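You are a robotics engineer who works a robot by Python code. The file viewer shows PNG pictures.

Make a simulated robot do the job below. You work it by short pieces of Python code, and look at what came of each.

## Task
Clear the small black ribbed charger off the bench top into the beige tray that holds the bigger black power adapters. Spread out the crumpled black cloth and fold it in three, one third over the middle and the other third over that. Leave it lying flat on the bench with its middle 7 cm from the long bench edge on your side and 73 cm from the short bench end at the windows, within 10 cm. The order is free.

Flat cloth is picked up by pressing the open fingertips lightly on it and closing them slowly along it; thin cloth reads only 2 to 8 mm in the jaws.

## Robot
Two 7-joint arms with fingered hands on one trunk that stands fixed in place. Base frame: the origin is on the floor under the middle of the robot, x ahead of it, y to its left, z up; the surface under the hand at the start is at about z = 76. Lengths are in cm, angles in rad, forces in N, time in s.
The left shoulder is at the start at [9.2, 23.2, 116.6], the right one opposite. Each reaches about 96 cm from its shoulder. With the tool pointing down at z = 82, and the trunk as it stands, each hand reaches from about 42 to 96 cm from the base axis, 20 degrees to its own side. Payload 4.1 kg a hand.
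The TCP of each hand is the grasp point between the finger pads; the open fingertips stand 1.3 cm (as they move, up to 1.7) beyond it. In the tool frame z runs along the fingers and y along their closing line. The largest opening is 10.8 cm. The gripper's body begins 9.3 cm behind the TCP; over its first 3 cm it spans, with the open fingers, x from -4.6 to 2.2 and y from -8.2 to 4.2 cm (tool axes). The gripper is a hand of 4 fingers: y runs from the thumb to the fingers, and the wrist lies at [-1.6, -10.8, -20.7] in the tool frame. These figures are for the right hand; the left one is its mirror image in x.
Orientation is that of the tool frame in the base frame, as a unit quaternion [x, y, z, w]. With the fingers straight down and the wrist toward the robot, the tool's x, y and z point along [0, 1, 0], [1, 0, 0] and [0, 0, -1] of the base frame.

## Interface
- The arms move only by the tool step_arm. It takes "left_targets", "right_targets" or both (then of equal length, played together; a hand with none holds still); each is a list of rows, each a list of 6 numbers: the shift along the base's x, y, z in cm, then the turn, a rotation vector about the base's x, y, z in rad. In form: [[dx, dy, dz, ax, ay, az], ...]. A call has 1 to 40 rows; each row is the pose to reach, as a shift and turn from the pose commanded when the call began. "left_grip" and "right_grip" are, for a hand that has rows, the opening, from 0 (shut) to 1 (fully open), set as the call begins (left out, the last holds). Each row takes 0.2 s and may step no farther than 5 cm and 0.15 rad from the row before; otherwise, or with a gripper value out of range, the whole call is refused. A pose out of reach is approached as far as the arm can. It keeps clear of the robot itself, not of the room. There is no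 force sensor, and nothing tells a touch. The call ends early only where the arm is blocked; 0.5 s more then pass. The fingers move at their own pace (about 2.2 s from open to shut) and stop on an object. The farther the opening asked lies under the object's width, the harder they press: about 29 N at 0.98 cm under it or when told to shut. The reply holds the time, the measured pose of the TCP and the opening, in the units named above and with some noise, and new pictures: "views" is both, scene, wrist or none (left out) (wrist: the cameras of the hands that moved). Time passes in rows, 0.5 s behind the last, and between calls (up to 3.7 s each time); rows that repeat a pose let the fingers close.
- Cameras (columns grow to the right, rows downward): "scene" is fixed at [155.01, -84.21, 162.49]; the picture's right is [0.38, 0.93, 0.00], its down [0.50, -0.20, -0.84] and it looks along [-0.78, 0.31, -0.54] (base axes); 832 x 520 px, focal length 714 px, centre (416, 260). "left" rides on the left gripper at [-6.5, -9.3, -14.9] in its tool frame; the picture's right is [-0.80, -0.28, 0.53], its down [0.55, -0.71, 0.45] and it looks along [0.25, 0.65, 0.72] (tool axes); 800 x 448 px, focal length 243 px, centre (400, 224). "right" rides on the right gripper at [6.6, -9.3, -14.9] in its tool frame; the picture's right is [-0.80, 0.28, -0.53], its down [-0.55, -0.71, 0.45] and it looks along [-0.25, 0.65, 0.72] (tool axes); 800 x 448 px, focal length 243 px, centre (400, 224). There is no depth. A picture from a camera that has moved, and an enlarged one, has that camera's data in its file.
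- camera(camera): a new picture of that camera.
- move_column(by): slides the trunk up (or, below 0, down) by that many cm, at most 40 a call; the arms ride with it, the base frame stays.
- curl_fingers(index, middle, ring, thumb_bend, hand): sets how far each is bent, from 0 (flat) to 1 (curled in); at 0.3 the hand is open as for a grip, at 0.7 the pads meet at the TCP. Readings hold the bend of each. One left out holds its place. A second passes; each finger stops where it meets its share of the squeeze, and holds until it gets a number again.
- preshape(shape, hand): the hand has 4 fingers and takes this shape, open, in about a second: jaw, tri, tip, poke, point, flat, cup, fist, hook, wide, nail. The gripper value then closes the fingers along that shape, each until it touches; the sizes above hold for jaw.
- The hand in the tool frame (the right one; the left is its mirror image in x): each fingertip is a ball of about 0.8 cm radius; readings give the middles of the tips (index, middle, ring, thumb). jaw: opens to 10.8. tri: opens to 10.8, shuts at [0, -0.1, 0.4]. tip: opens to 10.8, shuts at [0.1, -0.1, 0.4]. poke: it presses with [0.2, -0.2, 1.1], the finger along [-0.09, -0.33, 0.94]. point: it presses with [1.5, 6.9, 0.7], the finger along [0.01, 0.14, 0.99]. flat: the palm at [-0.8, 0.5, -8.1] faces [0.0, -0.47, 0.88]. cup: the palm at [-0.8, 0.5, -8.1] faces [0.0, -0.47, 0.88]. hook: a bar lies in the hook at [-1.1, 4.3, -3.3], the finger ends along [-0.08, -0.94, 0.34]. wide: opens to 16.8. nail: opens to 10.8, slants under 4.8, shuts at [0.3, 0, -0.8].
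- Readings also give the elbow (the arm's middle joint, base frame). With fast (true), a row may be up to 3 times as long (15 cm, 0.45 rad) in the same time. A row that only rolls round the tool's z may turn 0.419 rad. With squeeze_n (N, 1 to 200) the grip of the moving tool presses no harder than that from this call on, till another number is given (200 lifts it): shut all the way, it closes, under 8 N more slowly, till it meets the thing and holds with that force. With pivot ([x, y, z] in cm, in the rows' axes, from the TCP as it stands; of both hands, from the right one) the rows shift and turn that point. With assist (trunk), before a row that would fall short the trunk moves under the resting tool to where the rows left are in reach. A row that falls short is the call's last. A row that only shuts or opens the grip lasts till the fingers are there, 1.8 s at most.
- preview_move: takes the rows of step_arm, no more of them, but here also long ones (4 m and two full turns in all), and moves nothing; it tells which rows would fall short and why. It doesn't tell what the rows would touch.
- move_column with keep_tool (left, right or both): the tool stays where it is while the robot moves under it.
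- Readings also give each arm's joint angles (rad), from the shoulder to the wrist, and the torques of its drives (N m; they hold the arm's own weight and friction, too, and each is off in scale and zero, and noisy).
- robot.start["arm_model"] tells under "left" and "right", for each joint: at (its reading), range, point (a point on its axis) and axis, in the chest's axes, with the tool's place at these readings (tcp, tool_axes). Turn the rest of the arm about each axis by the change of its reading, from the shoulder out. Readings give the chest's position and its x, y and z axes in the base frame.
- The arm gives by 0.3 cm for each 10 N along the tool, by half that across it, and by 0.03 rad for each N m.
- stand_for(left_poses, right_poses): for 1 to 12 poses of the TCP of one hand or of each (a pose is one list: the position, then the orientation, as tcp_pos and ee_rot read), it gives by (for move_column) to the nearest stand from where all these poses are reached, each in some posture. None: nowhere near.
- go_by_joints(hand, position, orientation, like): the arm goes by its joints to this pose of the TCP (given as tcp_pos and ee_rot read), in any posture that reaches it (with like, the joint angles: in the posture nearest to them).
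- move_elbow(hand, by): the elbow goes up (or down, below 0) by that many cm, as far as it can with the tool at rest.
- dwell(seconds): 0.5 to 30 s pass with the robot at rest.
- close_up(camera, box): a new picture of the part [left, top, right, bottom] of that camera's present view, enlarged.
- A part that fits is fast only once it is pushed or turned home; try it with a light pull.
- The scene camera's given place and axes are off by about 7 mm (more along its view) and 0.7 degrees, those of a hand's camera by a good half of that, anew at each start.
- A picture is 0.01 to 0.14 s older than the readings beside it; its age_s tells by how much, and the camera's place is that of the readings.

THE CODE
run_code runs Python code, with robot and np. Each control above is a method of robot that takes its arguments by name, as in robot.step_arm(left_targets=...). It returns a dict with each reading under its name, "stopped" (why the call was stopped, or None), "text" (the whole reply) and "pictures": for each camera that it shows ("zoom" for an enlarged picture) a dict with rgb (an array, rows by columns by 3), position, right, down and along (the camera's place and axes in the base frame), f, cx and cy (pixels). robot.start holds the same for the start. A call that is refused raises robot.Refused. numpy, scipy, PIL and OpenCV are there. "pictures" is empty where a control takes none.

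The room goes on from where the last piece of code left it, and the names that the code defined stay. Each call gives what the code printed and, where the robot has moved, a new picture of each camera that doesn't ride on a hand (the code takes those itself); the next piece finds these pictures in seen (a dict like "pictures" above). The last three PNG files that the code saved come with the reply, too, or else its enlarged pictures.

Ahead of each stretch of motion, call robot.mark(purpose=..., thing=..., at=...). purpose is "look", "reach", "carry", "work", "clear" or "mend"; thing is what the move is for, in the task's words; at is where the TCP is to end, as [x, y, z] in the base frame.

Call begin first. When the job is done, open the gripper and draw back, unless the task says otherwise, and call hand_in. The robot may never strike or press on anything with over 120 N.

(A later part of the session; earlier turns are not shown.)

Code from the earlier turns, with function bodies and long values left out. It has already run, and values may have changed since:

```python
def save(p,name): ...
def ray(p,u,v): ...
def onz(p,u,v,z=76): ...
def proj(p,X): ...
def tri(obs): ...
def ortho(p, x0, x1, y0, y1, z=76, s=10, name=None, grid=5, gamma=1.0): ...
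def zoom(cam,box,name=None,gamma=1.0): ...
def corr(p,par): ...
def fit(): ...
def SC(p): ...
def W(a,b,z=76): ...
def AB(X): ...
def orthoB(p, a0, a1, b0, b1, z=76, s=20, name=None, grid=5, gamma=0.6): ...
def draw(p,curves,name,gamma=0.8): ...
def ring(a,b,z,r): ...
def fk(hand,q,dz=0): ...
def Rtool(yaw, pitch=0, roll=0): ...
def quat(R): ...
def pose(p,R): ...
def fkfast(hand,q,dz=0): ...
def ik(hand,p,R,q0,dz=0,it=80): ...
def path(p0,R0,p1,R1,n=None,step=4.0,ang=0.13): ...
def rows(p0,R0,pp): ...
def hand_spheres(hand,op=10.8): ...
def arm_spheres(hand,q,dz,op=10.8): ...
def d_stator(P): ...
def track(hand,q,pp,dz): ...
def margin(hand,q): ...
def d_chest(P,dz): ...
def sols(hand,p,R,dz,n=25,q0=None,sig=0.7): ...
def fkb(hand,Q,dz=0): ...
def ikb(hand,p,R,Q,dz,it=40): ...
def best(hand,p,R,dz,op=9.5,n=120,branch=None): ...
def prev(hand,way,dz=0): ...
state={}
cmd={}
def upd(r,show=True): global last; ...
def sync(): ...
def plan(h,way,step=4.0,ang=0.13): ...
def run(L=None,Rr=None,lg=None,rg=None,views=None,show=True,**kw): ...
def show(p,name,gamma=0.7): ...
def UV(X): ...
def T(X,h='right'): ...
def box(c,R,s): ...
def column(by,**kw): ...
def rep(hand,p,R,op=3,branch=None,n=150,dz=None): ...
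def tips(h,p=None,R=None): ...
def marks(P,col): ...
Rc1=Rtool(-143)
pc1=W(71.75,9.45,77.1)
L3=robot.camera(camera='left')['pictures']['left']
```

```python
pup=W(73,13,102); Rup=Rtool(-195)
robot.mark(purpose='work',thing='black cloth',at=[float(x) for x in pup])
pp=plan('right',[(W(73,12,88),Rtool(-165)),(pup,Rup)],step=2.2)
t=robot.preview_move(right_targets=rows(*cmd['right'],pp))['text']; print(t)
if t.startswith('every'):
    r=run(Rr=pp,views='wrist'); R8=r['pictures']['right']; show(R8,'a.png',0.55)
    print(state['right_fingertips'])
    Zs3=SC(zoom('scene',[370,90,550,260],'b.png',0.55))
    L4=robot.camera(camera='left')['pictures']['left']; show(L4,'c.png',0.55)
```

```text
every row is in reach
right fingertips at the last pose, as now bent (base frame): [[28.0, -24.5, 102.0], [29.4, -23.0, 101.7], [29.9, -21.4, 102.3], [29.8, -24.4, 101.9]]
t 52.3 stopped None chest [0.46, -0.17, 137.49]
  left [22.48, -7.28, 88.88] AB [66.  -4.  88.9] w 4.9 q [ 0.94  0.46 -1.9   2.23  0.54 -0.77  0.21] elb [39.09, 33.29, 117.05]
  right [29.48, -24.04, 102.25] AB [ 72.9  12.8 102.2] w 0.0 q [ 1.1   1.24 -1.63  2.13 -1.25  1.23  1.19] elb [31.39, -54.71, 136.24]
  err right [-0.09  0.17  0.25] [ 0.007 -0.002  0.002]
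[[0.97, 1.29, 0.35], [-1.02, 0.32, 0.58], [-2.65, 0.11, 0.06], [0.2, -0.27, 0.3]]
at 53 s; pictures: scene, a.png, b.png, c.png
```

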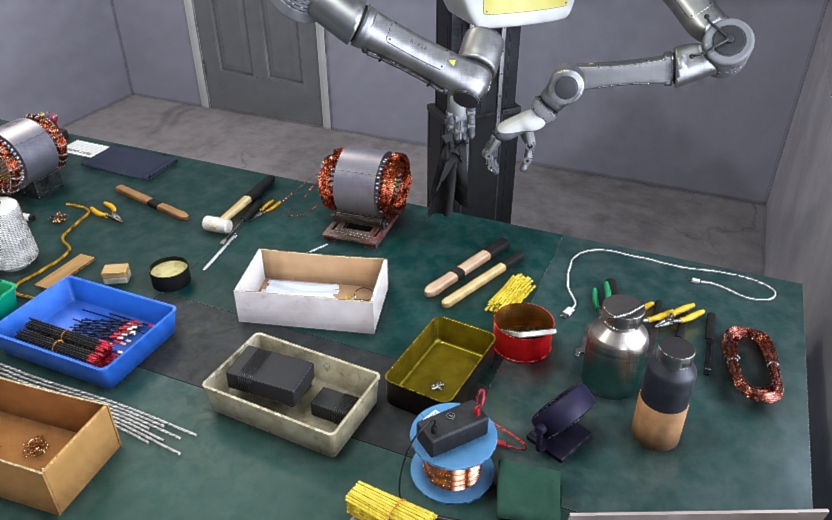

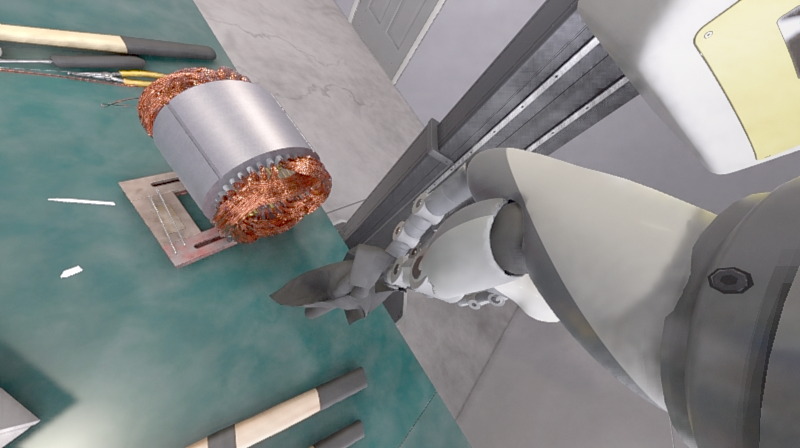

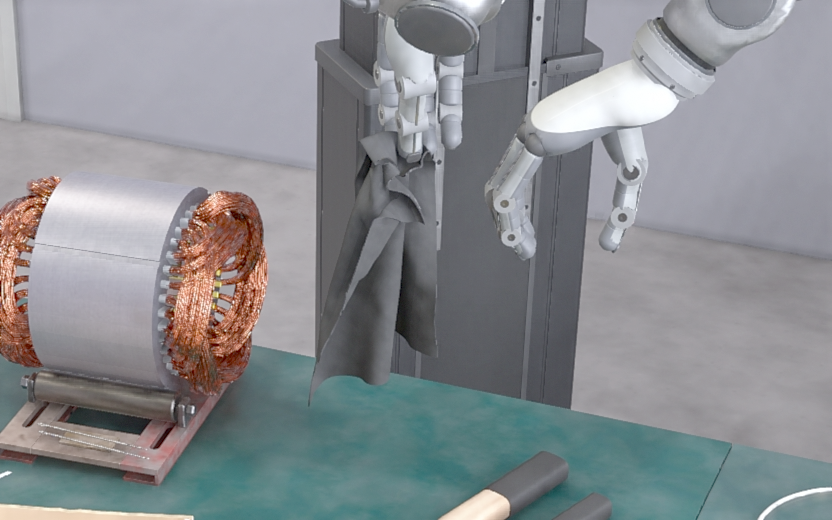

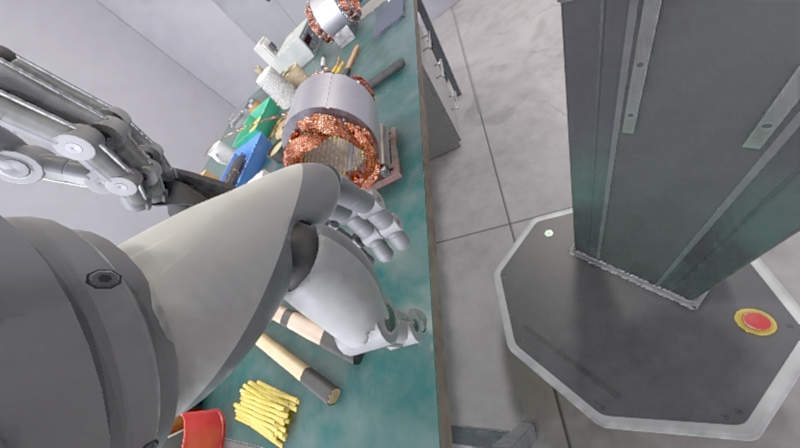

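```python
Zs4=SC(zoom('scene',[400,125,520,228],'a.png',0.45))
Zr4=zoom('right',[260,225,440,335],'b.png',0.45)
Zs5=SC(zoom('scene',[425,115,490,175],'c.png',0.45))
```

```text
at 57 s; pictures: a.png, b.png, c.png
```

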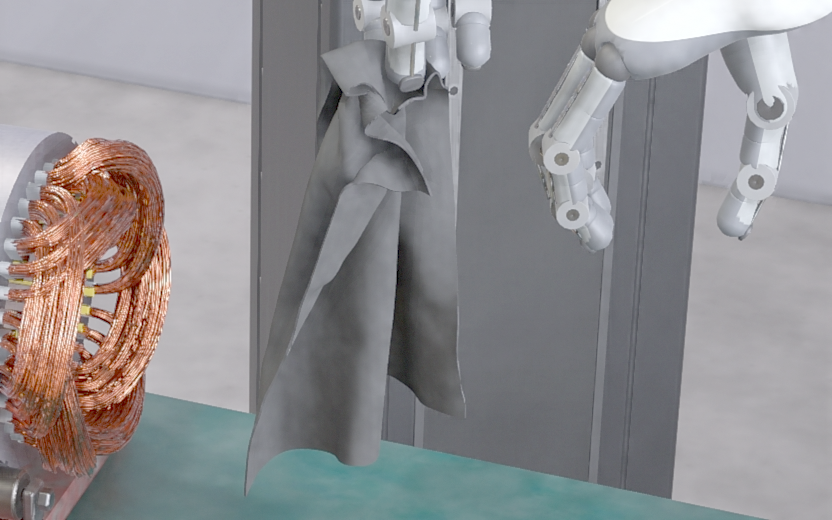

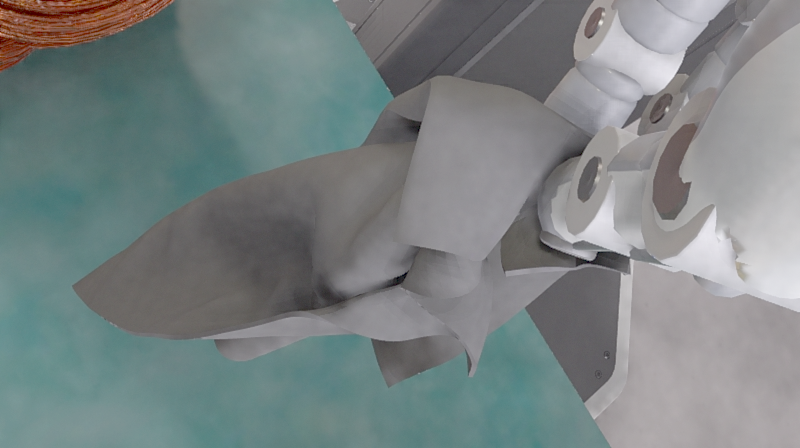

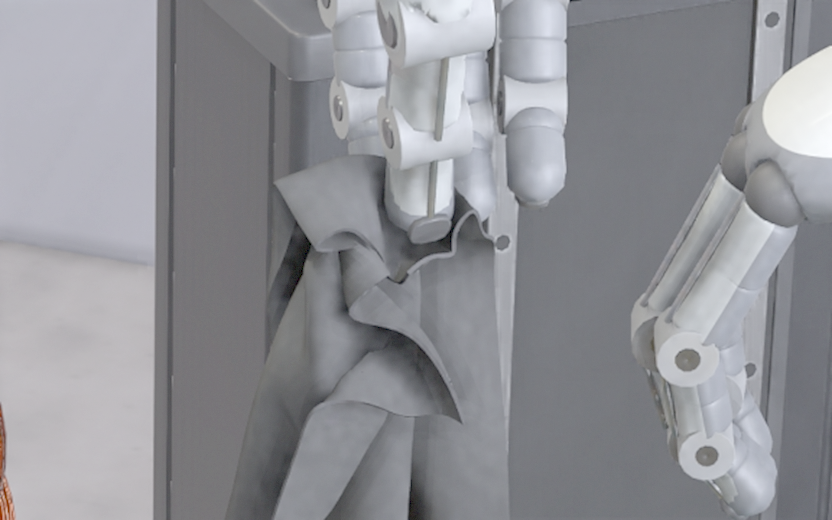

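```python
for n,a,b in [('C3',(245,495),(73,287)),('C2',(465,417),(388,387)),('C4',(428,194),(472,377)),('C1',(393,113),(505,274)),('wave',(362,466),(228,357))]:
    X,e=tri([(Zs4,*a),(Zr4,*b)]); print(n,np.round(X,1),np.round(AB(X),1),e)
def epi(pa,uv,pb,z0=76,z1=105):
    return [onz(pa,*uv,z) for z in np.linspace(z0,z1,20)]
print(AB(np.array(Zr4['position'])))
cs=[(epi(Zs4,uv,Zr4),c) for uv,c in [((390,376),(255,0,0)),((430,407),(0,255,0)),((458,360),(0,0,255)),((300,448),(255,255,0)),((262,410),(255,0,255))]]
draw(Zr4,cs,'a.png',0.45)
```

```text
C3 [ 28.  -30.7  81.9] [78.7 16.5 81.9] [[-3.4, -0.2], [3.9, 3.0]]
C2 [ 29.6 -20.8  84.5] [70.6 10.6 84.5] [[-3.5, 1.0], [4.3, 2.0]]
C4 [ 31.8 -23.8  97. ] [71.2 14.3 97. ] [[2.2, -0.8], [-4.4, -1.9]]
C1 [ 30.7 -25.  100.4] [ 72.8  14.4 100.4] [[2.6, -1.0], [-5.8, -2.5]]
wave [ 29.4 -25.7  83. ] [74.2 13.9 83. ] [[-4.1, 0.4], [4.8, 3.0]]
[ 74.02700892  24.28911793 117.08      ]
at 57 s; pictures: a.png
```

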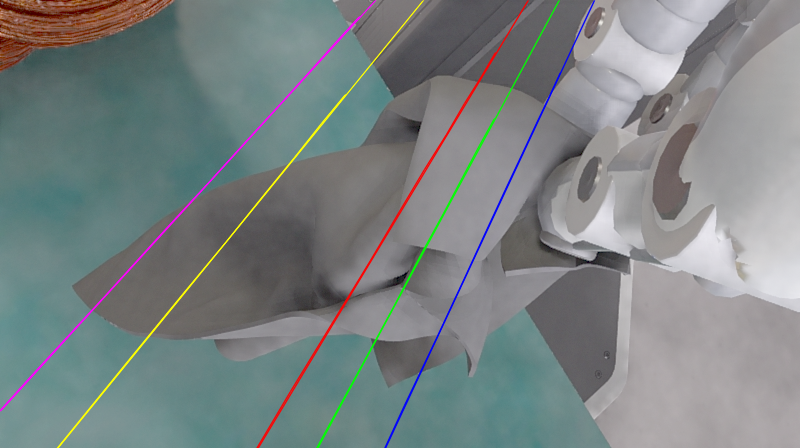

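```python
Zs4=SC(zoom('scene',[400,125,520,228],'a.png',0.45))
Zr4=zoom('right',[260,225,440,335],'b.png',0.45)
for n,a,b in [('C2',(465,417),(388,387)),('bottom',(432,408),(374,342)),('side',(458,360),(431,367)),('side2',(458,310),(463,351))]:
    X,e=tri([(Zs4,*a),(Zr4,*b)]); print(n,np.round(X,1),np.round(AB(X),1),e)
for yaw,roll in [(-70,70),(-70,55),(-60,75),(-85,70)]:
    R=Rtool(yaw,0,roll); gp=W(71.5,10.2,86)
    pp=plan('left',[(gp-8*R[:,2],R),(gp,R),(W(70,5,96),Rtool(-75,0,50)),(W(70,5,105),Rtool(-80,0,30))],step=4.6,ang=0.14)
    print(yaw,roll,len(pp),robot.preview_move(left_targets=rows(*cmd['left'],pp))['text'].split('\n')[0]); print(rep('left',gp,R))
```

```text
C2 [ 29.6 -20.8  84.5] [70.6 10.6 84.5] [[-3.5, 1.0], [4.3, 2.1]]
bottom [ 28.3 -21.7  84.5] [72.1 10.3 84.5] [[-1.0, 0.2], [1.1, 0.6]]
side [ 29.4 -20.9  87.4] [70.8 10.5 87.4] [[2.4, -0.8], [-3.4, -1.5]]
side2 [ 29.4 -21.   89.9] [70.9 10.6 89.9] [[2.3, -0.8], [-3.5, -1.5]]
-70 70 19 every row is in reach
 | br1 m0.54 st11.8 q[ 0.8  0.1 -1.8  1.1 -0.2  0.7  2.2] e[ 35.  23. 110.] | br-1 m0.56 st11.8 q[ 0.7  0.2 -1.4  1.3  2.2 -0.7 -0.3] e[ 34.  24. 110.]
-70 55 17 every row is in reach
 | br1 m0.61 st11.7 q[ 0.8  0.2 -1.8  1.2 -0.5  0.5  2.3] e[ 36.  25. 112.] | br-1 m0.63 st11.7 q[ 0.8  0.2 -1.5  1.6  1.8 -0.5  0. ] e[ 36.  26. 112.]
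-60 75 21 every row is in reach
 | br1 m0.61 st12.3 q[ 0.7  0.2 -1.8  1.2  0.1  0.6  2. ] e[ 33.  26. 109.] | br-1 m0.62 st12.3 q[ 0.6  0.2 -1.3  1.4  2.2 -0.6 -0.3] e[ 31.  27. 107.]
-85 70 18 every row is in reach
 | br1 m0.37 st11.4 q[ 0.9 -0.  -1.8  0.7 -0.3  1.1  2.2] e[ 35.  16. 111.] | br-1 m0.40 st11.4 q[ 0.8 -0.  -1.4  1.   2.3 -1.1 -0.5] e[ 36.  17. 112.]
at 60 s; pictures: scene, a.png, b.png
```

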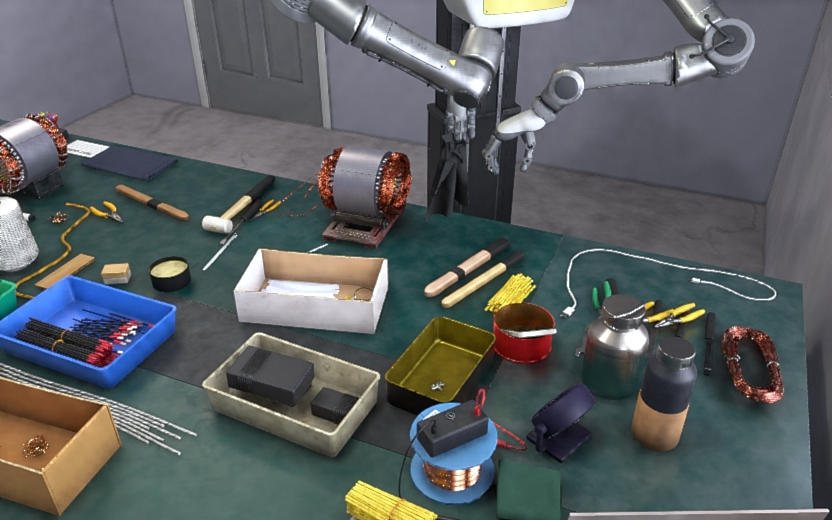

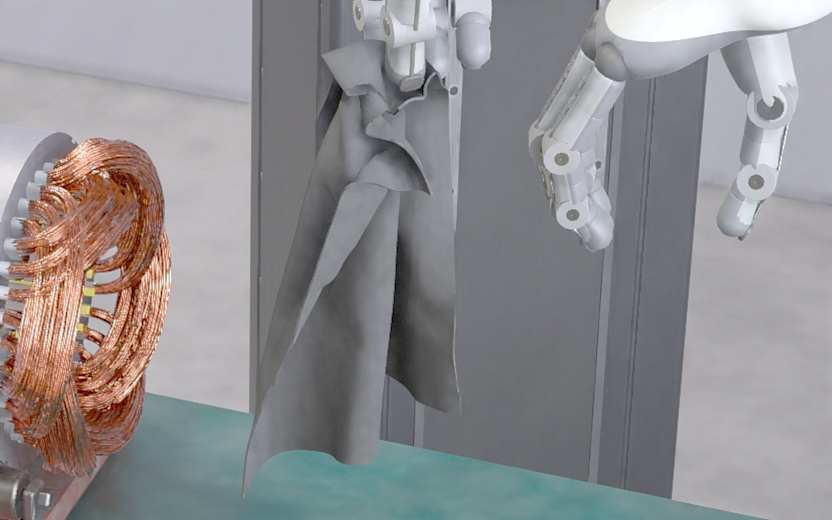

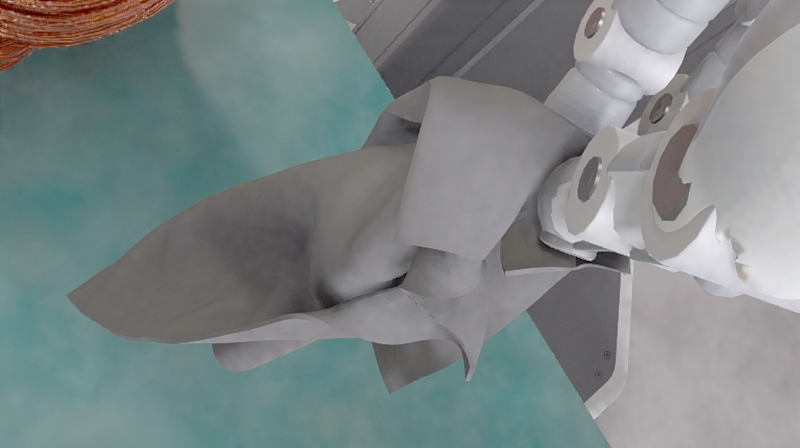

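```python
Rl=Rtool(-60,0,72); gp=W(71.7,10.4,86.0)
robot.mark(purpose='reach',thing='black cloth',at=[float(x) for x in gp])
pp=plan('left',[(gp-7*Rl[:,2]+[0,0,0.5],Rtool(-66,0,65)),(gp-4*Rl[:,2],Rl)],step=3,ang=0.135)
t=robot.preview_move(left_targets=rows(*cmd['left'],pp+[(gp,Rl)]))['text']; print(len(pp),t)
if t.startswith('every'):
    r=run(L=pp,lg=0.26,views='wrist'); L5=r['pictures']['left']; show(L5,'a.png',0.55)
    print(state['left_fingertips'])
    Zs6=SC(zoom('scene',[400,125,520,228],'b.png',0.45))
    Zr6=zoom('right',[260,235,440,345],'c.png',0.45)
```

```text
13 every row is in reach
left fingertips at the last pose, as now bent (base frame): [[29.7, -24.6, 86.7], [30.2, -24.3, 84.9], [31.0, -23.9, 83.4], [26.9, -18.8, 85.6]]
t 63.0 stopped None chest [0.4, -0.2, 137.38]
  left [32.04, -19.73, 87.39] AB [68.1 11.6 87.4] w 2.64 q [ 0.7   0.26 -1.35  1.39  2.25 -0.63 -0.29] elb [33.61, 27.55, 108.79]
  right [29.48, -24.06, 102.23] AB [ 73.   12.8 102.2] w 0.0 q [ 1.11  1.24 -1.63  2.13 -1.25  1.23  1.19] elb [31.37, -54.68, 136.04]
  err left [ 0.09 -0.18  0.15] [-0.004  0.006 -0.004]
[[-0.88, 2.23, 0.41], [1.0, 2.23, 0.38], [2.77, 2.19, 0.03], [0.09, -2.14, 0.39]]
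at 64 s; pictures: scene, a.png, b.png, c.png
```

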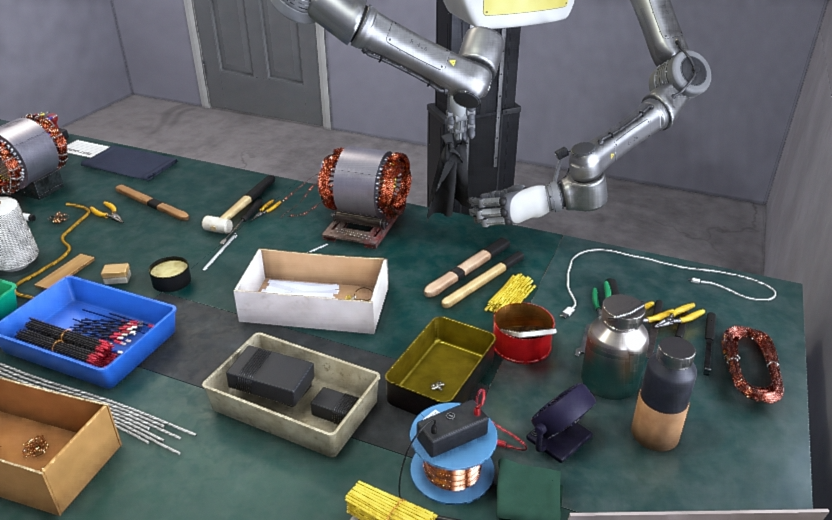

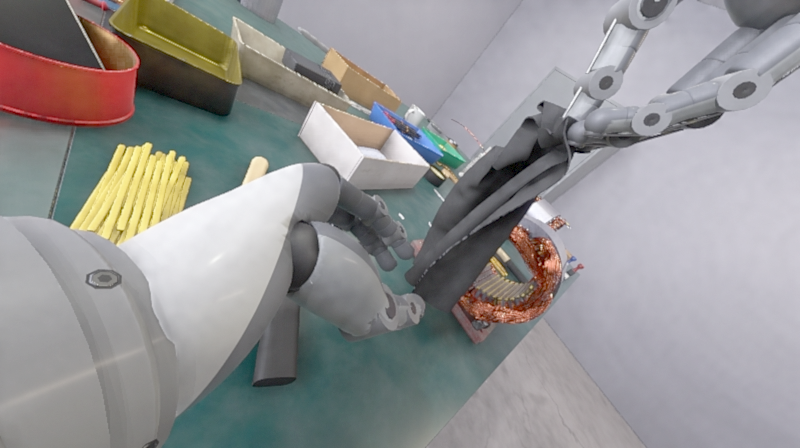

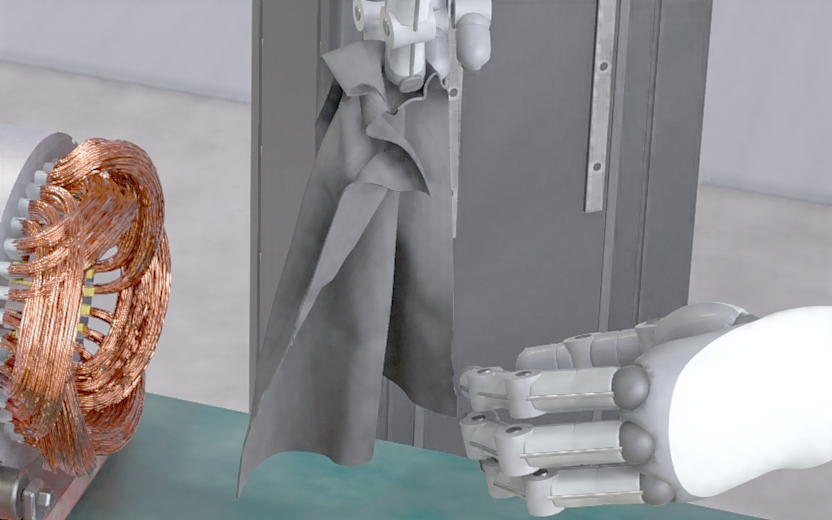

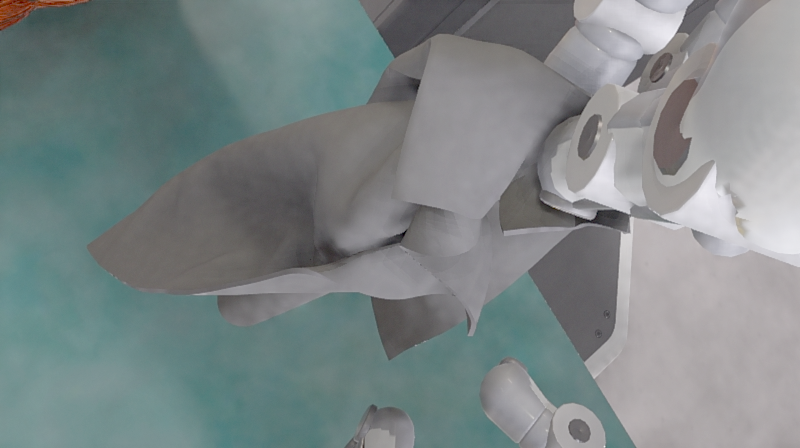

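```python
Zs6=SC(zoom('scene',[400,125,520,228]))
Zr6=zoom('right',[260,235,440,345])
Zl6=zoom('left',[360,210,540,320])
gt=tips('left',gp,Rl); print(np.round(AB(gt),1))
c2=W(70.7,10.6,84.5)
for Z,n in ((Zs6,'a.png'),(Zr6,'b.png'),(Zl6,'c.png')):
    draw(Z,marks(tips('left'),(255,0,0))+marks(gt,(0,255,0))+[([c2+[0,0,6],c2,W(72.1,10.3,84.5)],(255,255,0))],n,0.45)
```

```text
[[72.9 12.4 86.7]
 [72.3 12.5 84.9]
 [71.5 12.7 83.4]
 [71.5  8.2 85.8]]
at 67 s; pictures: a.png, b.png, c.png
```

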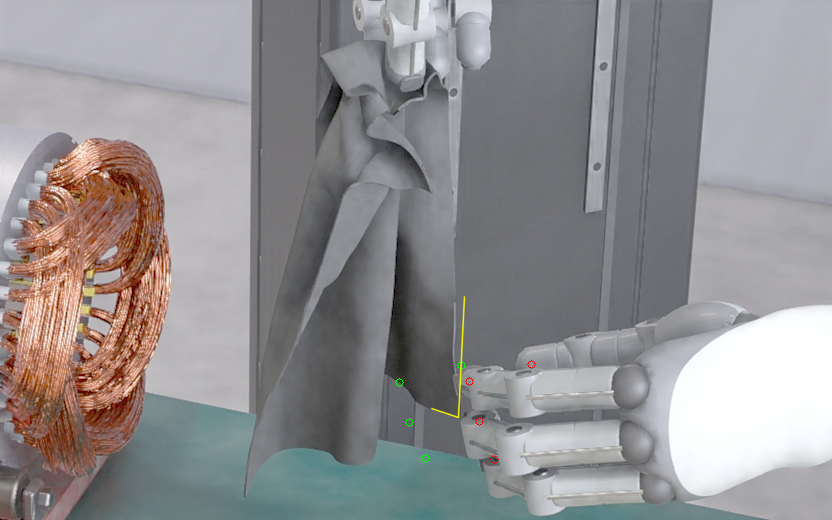

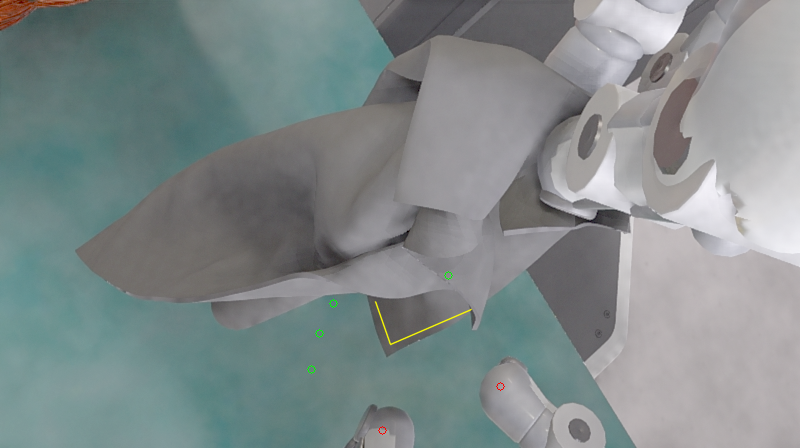

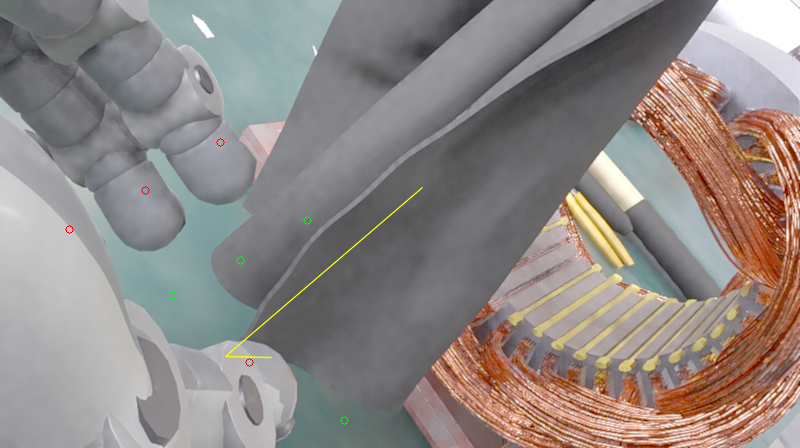

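```python
gp=W(71.85,10.6,85.85)
r=run(L=plan('left',[(gp,Rl)],step=1.5),show=False)
Zl7=zoom('left',[360,210,540,320],'a.png',0.45)
r=run(L=[(gp,Rl)]*2,lg=0.0,squeeze_n=14)
print(state['left_fingertips'])
Zs7=SC(zoom('scene',[410,165,500,228],'b.png',0.45))
Zl8=zoom('left',[360,210,540,320],'c.png',0.45)
```

```text
t 70.6 stopped None chest [0.42, -0.22, 137.35]
  left [28.72, -21.8, 85.82] AB [71.9 10.7 85.8] w 0.01 q [ 0.68  0.21 -1.4   1.39  2.24 -0.56 -0.3 ] elb [32.57, 26.28, 108.19]
  right [29.5, -24.05, 102.22] AB [ 72.9  12.8 102.2] w 0.0 q [ 1.11  1.24 -1.63  2.13 -1.25  1.23  1.19] elb [31.37, -54.68, 136.04]
  err left [ 0.03 -0.1  -0.03] [-0.004  0.004 -0.004]
[[-0.84, 0.45, 0.55], [0.9, 0.23, 0.65], [2.79, 0.06, 0.02], [-0.17, -0.78, 0.59]]
at 71 s; pictures: scene, a.png, b.png, c.png
```

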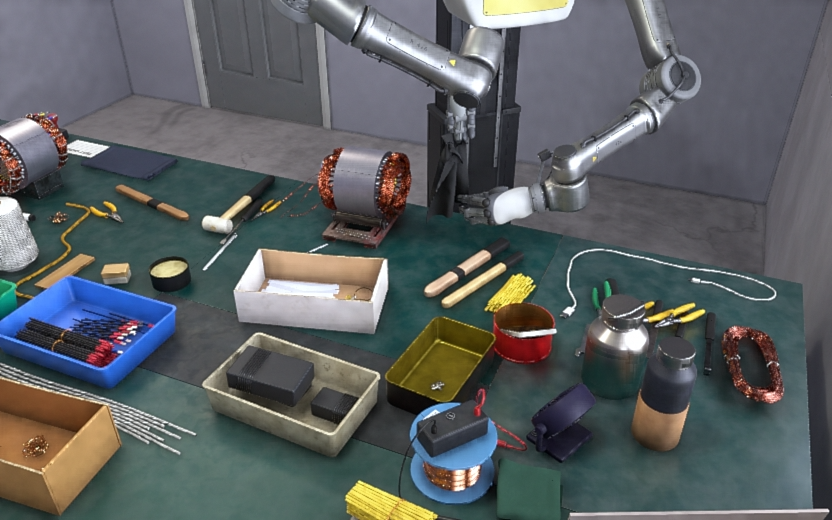

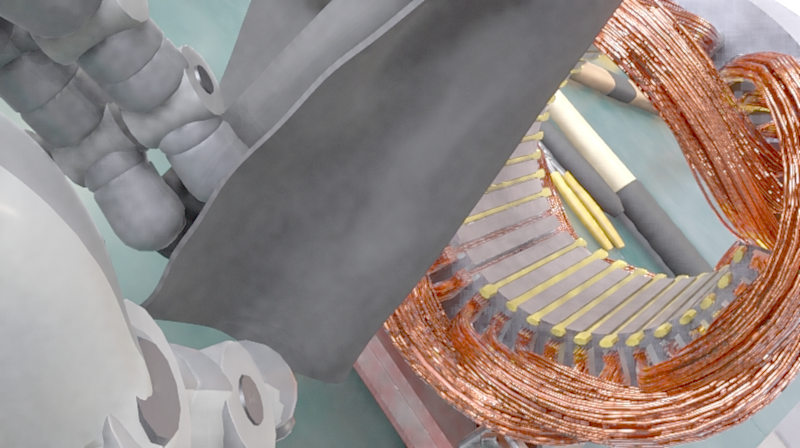

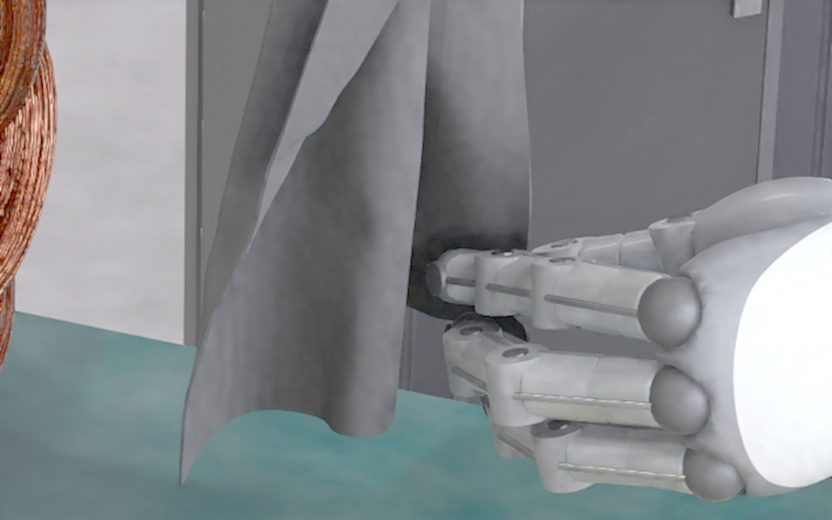

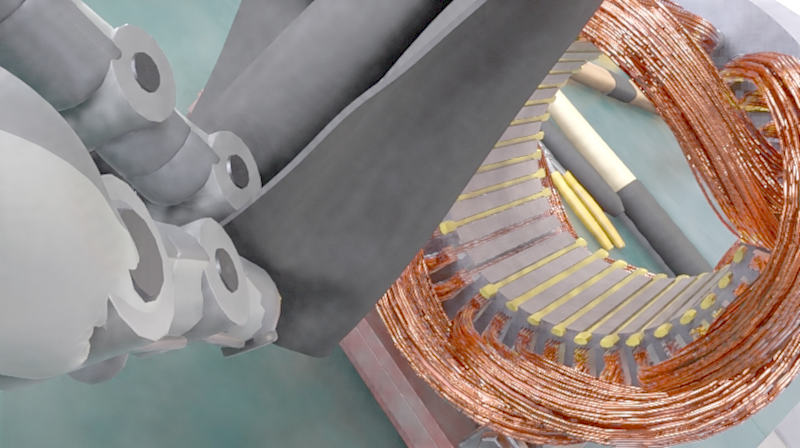

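```python
def hs(h,p,R,op=1):
    H=hand_spheres(h,op); return np.c_[H[:,:3]@R.T+p,H[:,3]]
def hh(l,r_,opl=1,opr=1):
    a=hs('left',*l,opl); b=hs('right',*r_,opr)
    return (np.linalg.norm(a[:,None,:3]-b[None,:,:3],axis=2)-a[:,None,3]-b[None,:,3]).min()
def check(L,Rr,opl=1,opr=1,verbose=True):
    n=max(len(L),len(Rr)); L=L+[L[-1]]*(n-len(L)); Rr=Rr+[Rr[-1]]*(n-len(Rr))
    if verbose:
        print('dist',np.round([np.linalg.norm(a[0]-b[0]) for a,b in zip(L,Rr)],1))
        print('gap ',np.round([hh(a,b,opl,opr) for a,b in zip(L,Rr)],1))
        print('statL',np.round([d_stator(hs('left',*a,opl)).min() for a in L],1))
        print('statR',np.round([d_stator(hs('right',*a,opr)).min() for a in Rr],1))
    t=robot.preview_move(left_targets=rows(*cmd['left'],L),right_targets=rows(*cmd['right'],Rr))['text']
    print(n,[x for x in t.split('\n') if 'fingertips' not in x]); return 'short' not in t
Lp=plan('left',[(W(69.5,7,93),Rtool(-85,0,40),7),(W(69.5,8,104),Rtool(-122,0,-10),10)])
Rp=plan('right',[(W(75,17.5,102),Rtool(-195),7),(W(75.5,21,101),Rtool(-195),10)])
check(Lp,Rp)
print(rep('left',*Lp[-1]))
for roll in (30,50,70):
  for yaw in (225,200):
    print(yaw,roll,rep('right',W(70,13,84),Rtool(yaw,0,roll)))
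```

```text
dist [15.6 15.1 14.7 14.4 14.4 14.5 14.9 14.4 14.  13.7 13.5 13.4 13.4 13.6
 13.8 14.2 14.6]
gap  [10.4  9.   7.5  6.   4.8  3.9  3.5  3.   2.8  2.6  2.5  2.2  1.9  1.6
  1.7  2.   2.9]
statL [12.3 12.6 12.8 13.  13.3 13.6 13.8 13.9 13.9 14.1 14.3 14.6 14.9 15.3
 15.7 16.2 16.8]
statR [12.3 12.1 11.9 11.7 11.6 11.5 11.4 11.4 11.3 11.3 11.3 11.3 11.3 11.3
 11.3 11.4 11.4]
17 ['every row is in reach']
 | br1 m0.51 st15.9 q[ 2.   0.1 -1.9  1.9 -2.3  0.1 -2.5] e[ 43.   9. 152.] | br-1 m0.41 st15.9 q[ 1.9  0.2 -2.2  2.  -0.3 -0.2  1.7] e[ 45.  13. 149.]
225 30  | br1 m0.62 st10.4 q[ 1.1  0.8 -1.9  1.6 -1.3  1.3 -0.1] e[ 39. -44. 126.] | br-1 m0.15 st10.4 q[ 0.7  0.8 -1.4  2.   1.6 -1.7 -2.8] e[ 31. -48. 118.]
200 30  | br1 m0.78 st8.9 q[ 0.9  0.9 -1.8  1.6 -1.2  1.2  0. ] e[ 34. -49. 125.] | br-1 m0.36 st8.9 q[ 0.5  0.9 -1.2  2.   1.6 -1.5 -2.6] e[ 26. -51. 118.]
225 50  | br1 m0.53 st10.4 q[ 0.9  0.8 -1.9  1.3 -1.1  1.5 -0.6] e[ 37. -44. 122.] | br-1 m0.31 st10.4 q[ 1.3  0.6 -2.2  1.6  2.4 -1.1  2.7] e[ 44. -37. 130.]
200 50  | br1 m0.72 st8.0 q[ 0.8  0.9 -1.8  1.4 -0.9  1.3 -0.5] e[ 32. -50. 123.] | br-1 m0.17 st8.0 q[ 1.2  0.9 -2.1  1.7  2.5 -1.   2.8] e[ 39. -45. 130.]
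225 70  | br1 m0.37 st10.4 q[ 1.   0.6 -2.2  1.  -0.6  1.6 -1.1] e[ 39. -40. 121.] | br-1 m0.38 st10.4 q[ 1.   0.7 -1.8  1.4  2.3 -1.6  2.5] e[ 39. -41. 121.]
200 70  | br1 m0.55 st7.5 q[ 0.8  0.9 -2.   1.2 -0.5  1.5 -0.9] e[ 33. -48. 120.] | br-1 m0.37 st7.5 q[ 0.8  0.9 -1.6  1.4  2.4 -1.5  2.6] e[ 32. -48. 120.]
at 72 s; pictures: scene
```

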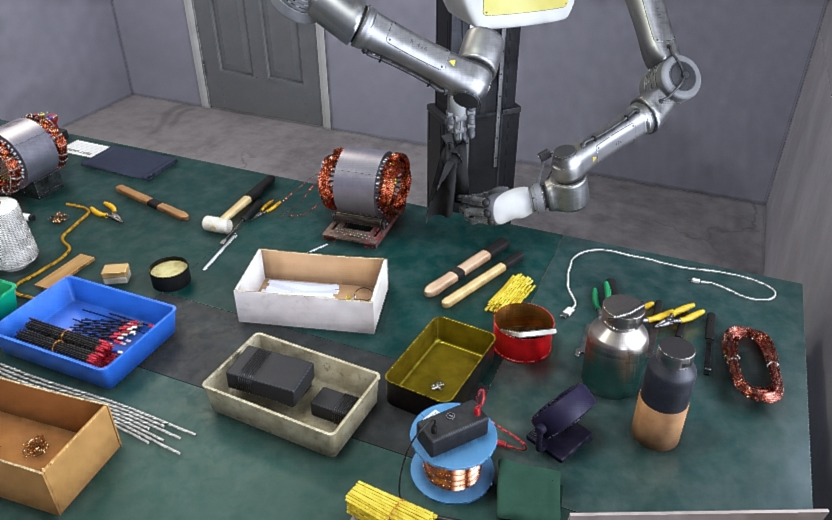

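```python
Lp=plan('left',[(W(69.2,6.8,93.5),Rtool(-85,0,40),7),(W(69.2,6.6,99.5),Rtool(-104,0,15),5),(W(69.5,7.8,104),Rtool(-122,0,-10),5)])
Rp=plan('right',[(W(75.2,17.5,102),Rtool(-195),7),(W(76,19.8,101.3),Rtool(-195),5),(W(76,21.2,101),Rtool(-195),5)])
robot.mark(purpose='work',thing='black cloth',at=[float(x) for x in Lp[-1][0]])
if check(Lp,Rp):
    r=run(L=Lp,Rr=Rp,views='wrist'); show(r['pictures']['left'],'a.png',0.55); show(r['pictures']['right'],'b.png',0.55)
    print(state['left_fingertips'])
    zoom('scene',[370,90,550,260],'c.png',0.5)
```

```text
dist [15.6 15.  14.5 14.3 14.3 14.5 14.9 14.7 14.5 14.5 14.7 15.  14.9 14.9
 14.9 15.  15.2]
gap  [10.3  8.9  7.4  6.   4.8  4.   3.8  3.6  3.4  3.4  3.3  3.3  2.8  2.4
  2.5  2.7  3.4]
statL [12.4 12.7 12.9 13.2 13.5 13.8 14.2 14.2 14.4 14.6 14.9 15.3 15.5 15.8
 16.1 16.4 16.8]
statR [12.3 12.1 11.8 11.7 11.5 11.3 11.2 11.1 11.  10.9 10.9 10.8 10.9 10.9
 11.  11.  11.1]
17 ['every row is in reach']
t 76.1 stopped None chest [0.51, -0.36, 137.27]
  left [28.37, -18.3, 104.03] AB [ 69.7   8.  104. ] w 0.01 q [ 1.26  0.3  -1.61  2.27  0.84 -0.89  0.16] elb [45.51, 23.71, 126.68]
  right [33.2, -31.96, 101.27] AB [ 75.9  21.  101.3] w 0.0 q [ 1.08  1.37 -1.65  1.98 -1.2   1.31  0.89] elb [27.61, -57.25, 138.42]
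  err left [-0.   -0.24  0.03] [0.    0.002 0.003]
  err right [-0.05  0.17  0.27] [0.01  0.003 0.002]
[[-0.97, 0.59, 0.5], [0.85, 0.3, 0.5], [2.79, 0.06, 0.02], [-0.21, -0.5, 0.42]]
at 77 s; pictures: scene, a.png, b.png, c.png
```

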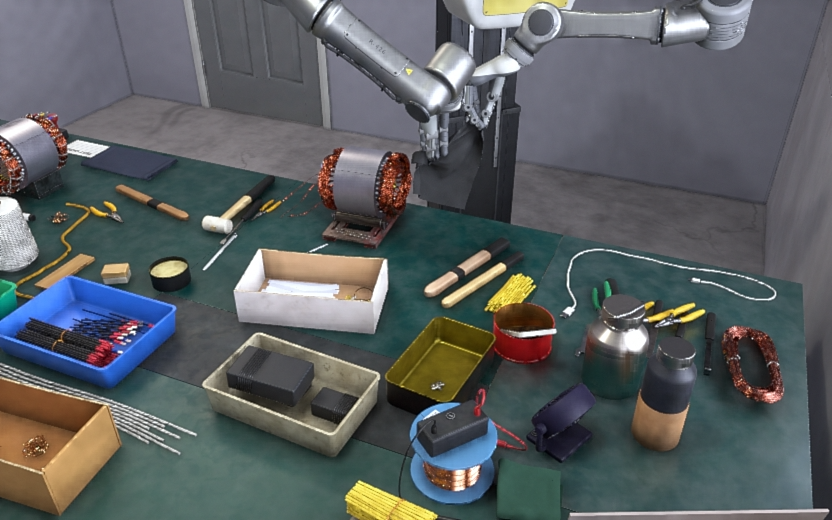

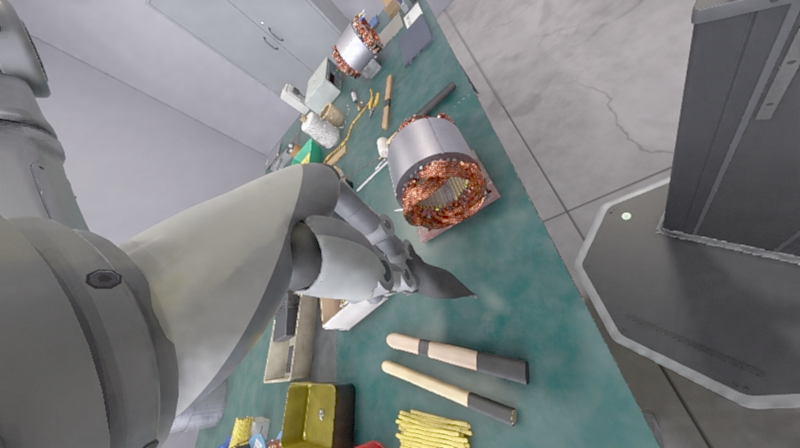

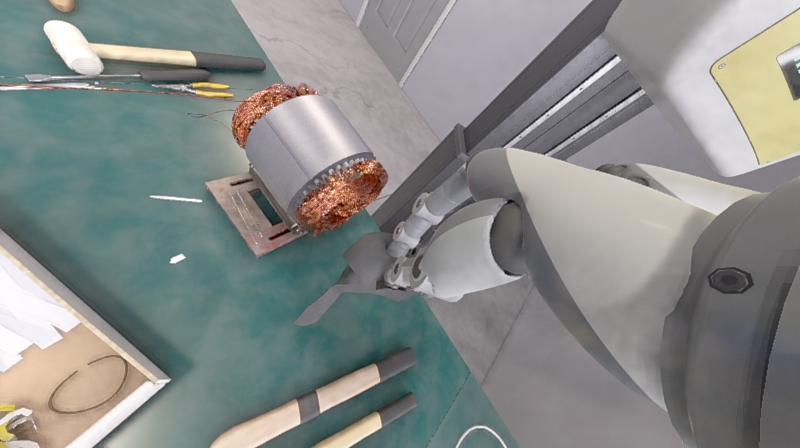

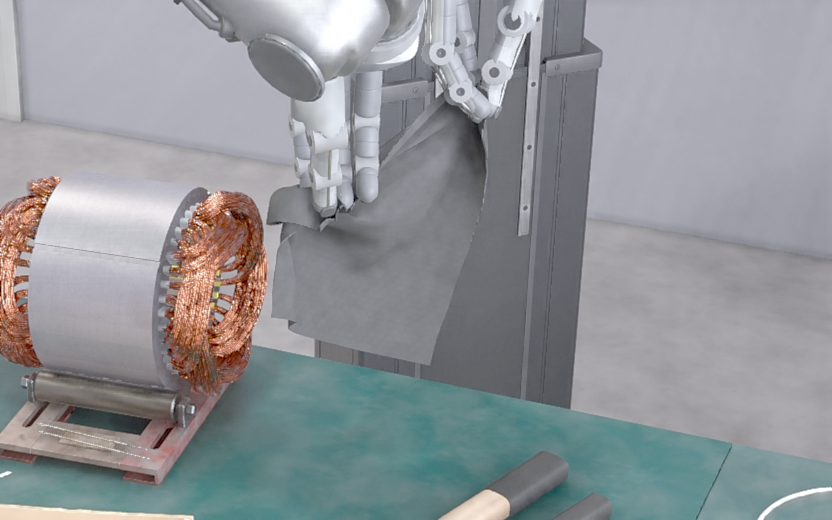

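```python
Zs8=SC(zoom('scene',[395,110,515,225],'a.png',0.45))
Zr8=zoom('right',[280,215,450,335],'b.png',0.45)
Zl8=zoom('left',[370,220,500,320],'c.png',0.45)
print(state['right_fingertips'])
```

```text
[[0.97, 1.29, 0.35], [-1.02, 0.32, 0.58], [-2.65, 0.11, 0.06], [0.22, -0.24, 0.25]]
at 77 s; pictures: a.png, b.png, c.png
```

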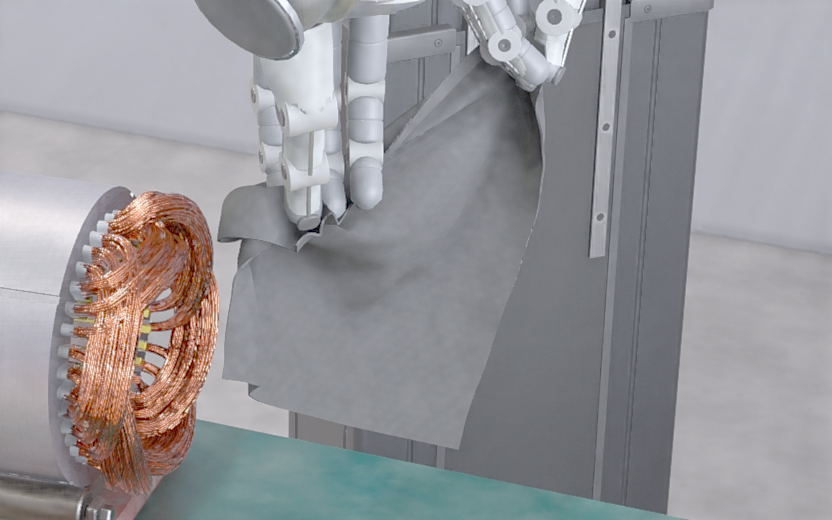

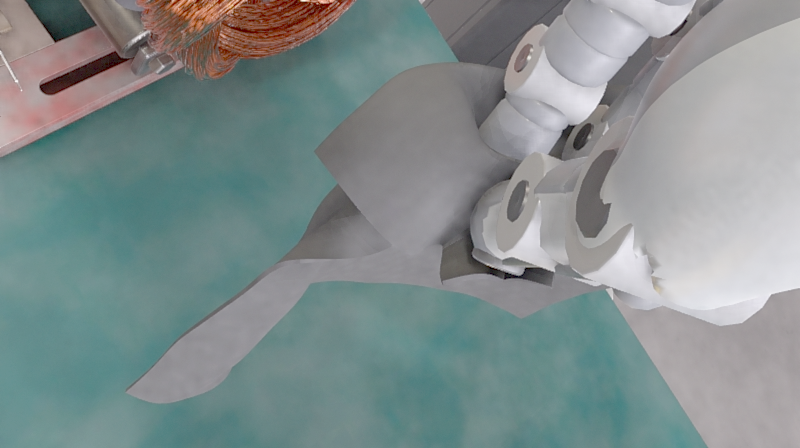

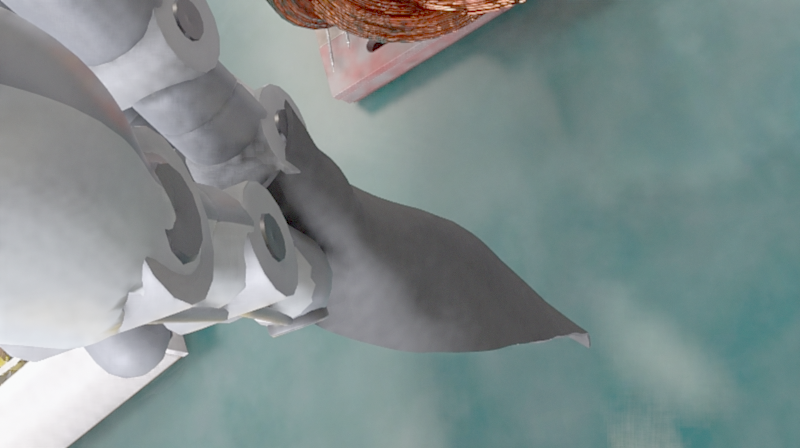

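```python
for n,o in [('C3',[(Zs8,460,449),(Zr8,522,318),(Zl8,589,345)]),('C4',[(Zs8,222,378),(Zr8,125,391)])]:
    X,e=tri(o); print(n,np.round(AB(X),1),e)
pr=W(71,25,89); Rr_=Rtool(212,0,45)
robot.mark(purpose='reach',thing='black cloth',at=[float(x) for x in W(70,12,84)])
Rp=[cmd['right']]*3+plan('right',[(W(76,25,101.5),Rtool(175,0,8)),(W(73,27,95),Rtool(200,0,30)),(pr,Rr_)],step=3,ang=0.13)
if check([cmd['left']],Rp,opr=4):
    r=run(Rr=Rp,rg=0.35,views='wrist'); show(r['pictures']['right'],'a.png',0.55)
    zoom('scene',[390,90,560,260],'b.png',0.5)
    show(robot.camera(camera='left')['pictures']['left'],'c.png',0.55)
```

```text
C3 [71.5 10.8 84. ] [[-0.1, 0.5], [0.6, -0.2], [-0.4, -0.4]]
C4 [77.4 27.3 94.8] [[-3.0, 0.3], [5.6, 3.1]]
dist [15.2 15.2 15.2 16.8 18.6 18.9 19.4 20.  20.7 21.5 21.7 22.2 22.9]
gap  [ 3.3  3.3  3.3  5.5  7.9  8.9 10.1 11.3 12.5 13.6 14.1 14.9 15.9]
statL [16.8 16.8 16.8 16.8 16.8 16.8 16.8 16.8 16.8 16.8 16.8 16.8 16.8]
statR [10.1 10.1 10.1 11.  12.  11.8 11.7 11.8 12.  12.3 11.9 11.6 11.5]
13 ['every row is in reach']
t 80.7 stopped None chest [0.51, -0.23, 137.32]
  left [28.26, -18.14, 104.04] AB [ 69.6   7.8 104. ] w 0.01 q [ 1.26  0.3  -1.61  2.27  0.85 -0.89  0.16] elb [45.51, 23.71, 126.68]
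  right [39.29, -31.11, 89.15] AB [71.  24.7 89.2] w 3.8 q [ 0.89  0.99 -1.6   1.22 -1.1   1.66 -0.57] elb [33.18, -50.36, 125.23]
  err right [-0.18  0.17  0.15] [0.005 0.013 0.003]
at 81 s; pictures: scene, a.png, b.png, c.png
```

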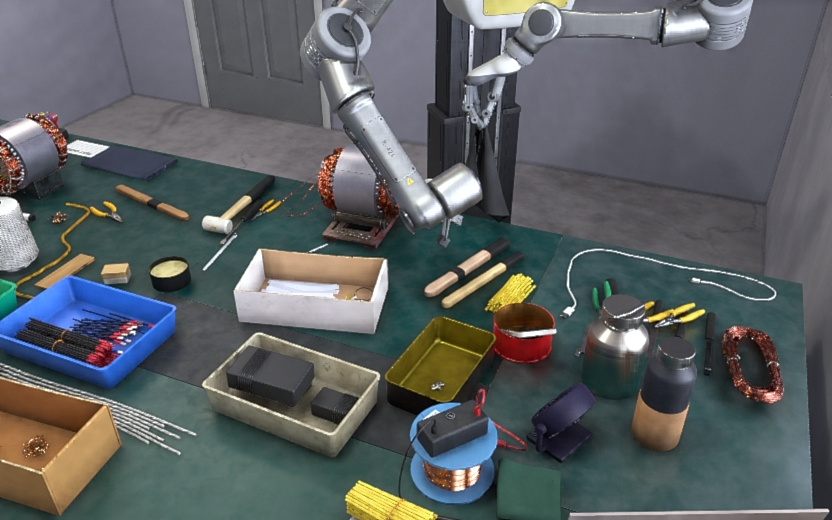

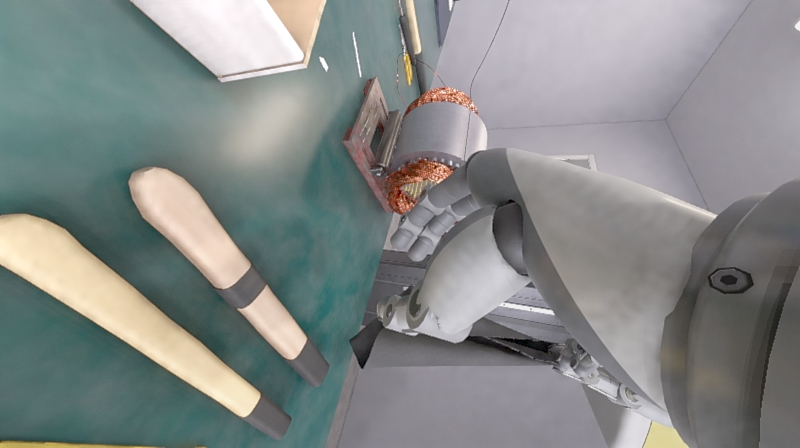

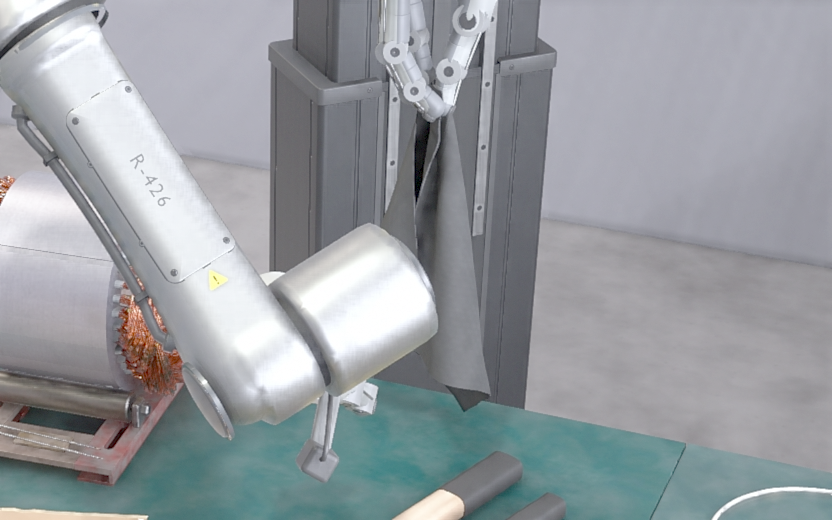

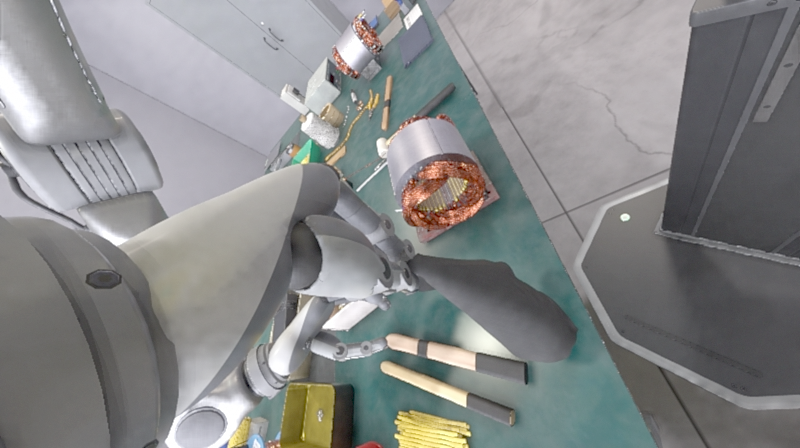

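```python
Zs9=SC(zoom('scene',[420,110,560,235],'a.png',0.45))
Zr9=zoom('right',[330,280,600,420],'b.png',0.45)
Zl9=zoom('left',[390,225,630,375],'c.png',0.45)
```

```text
at 86 s; pictures: a.png, b.png, c.png
```

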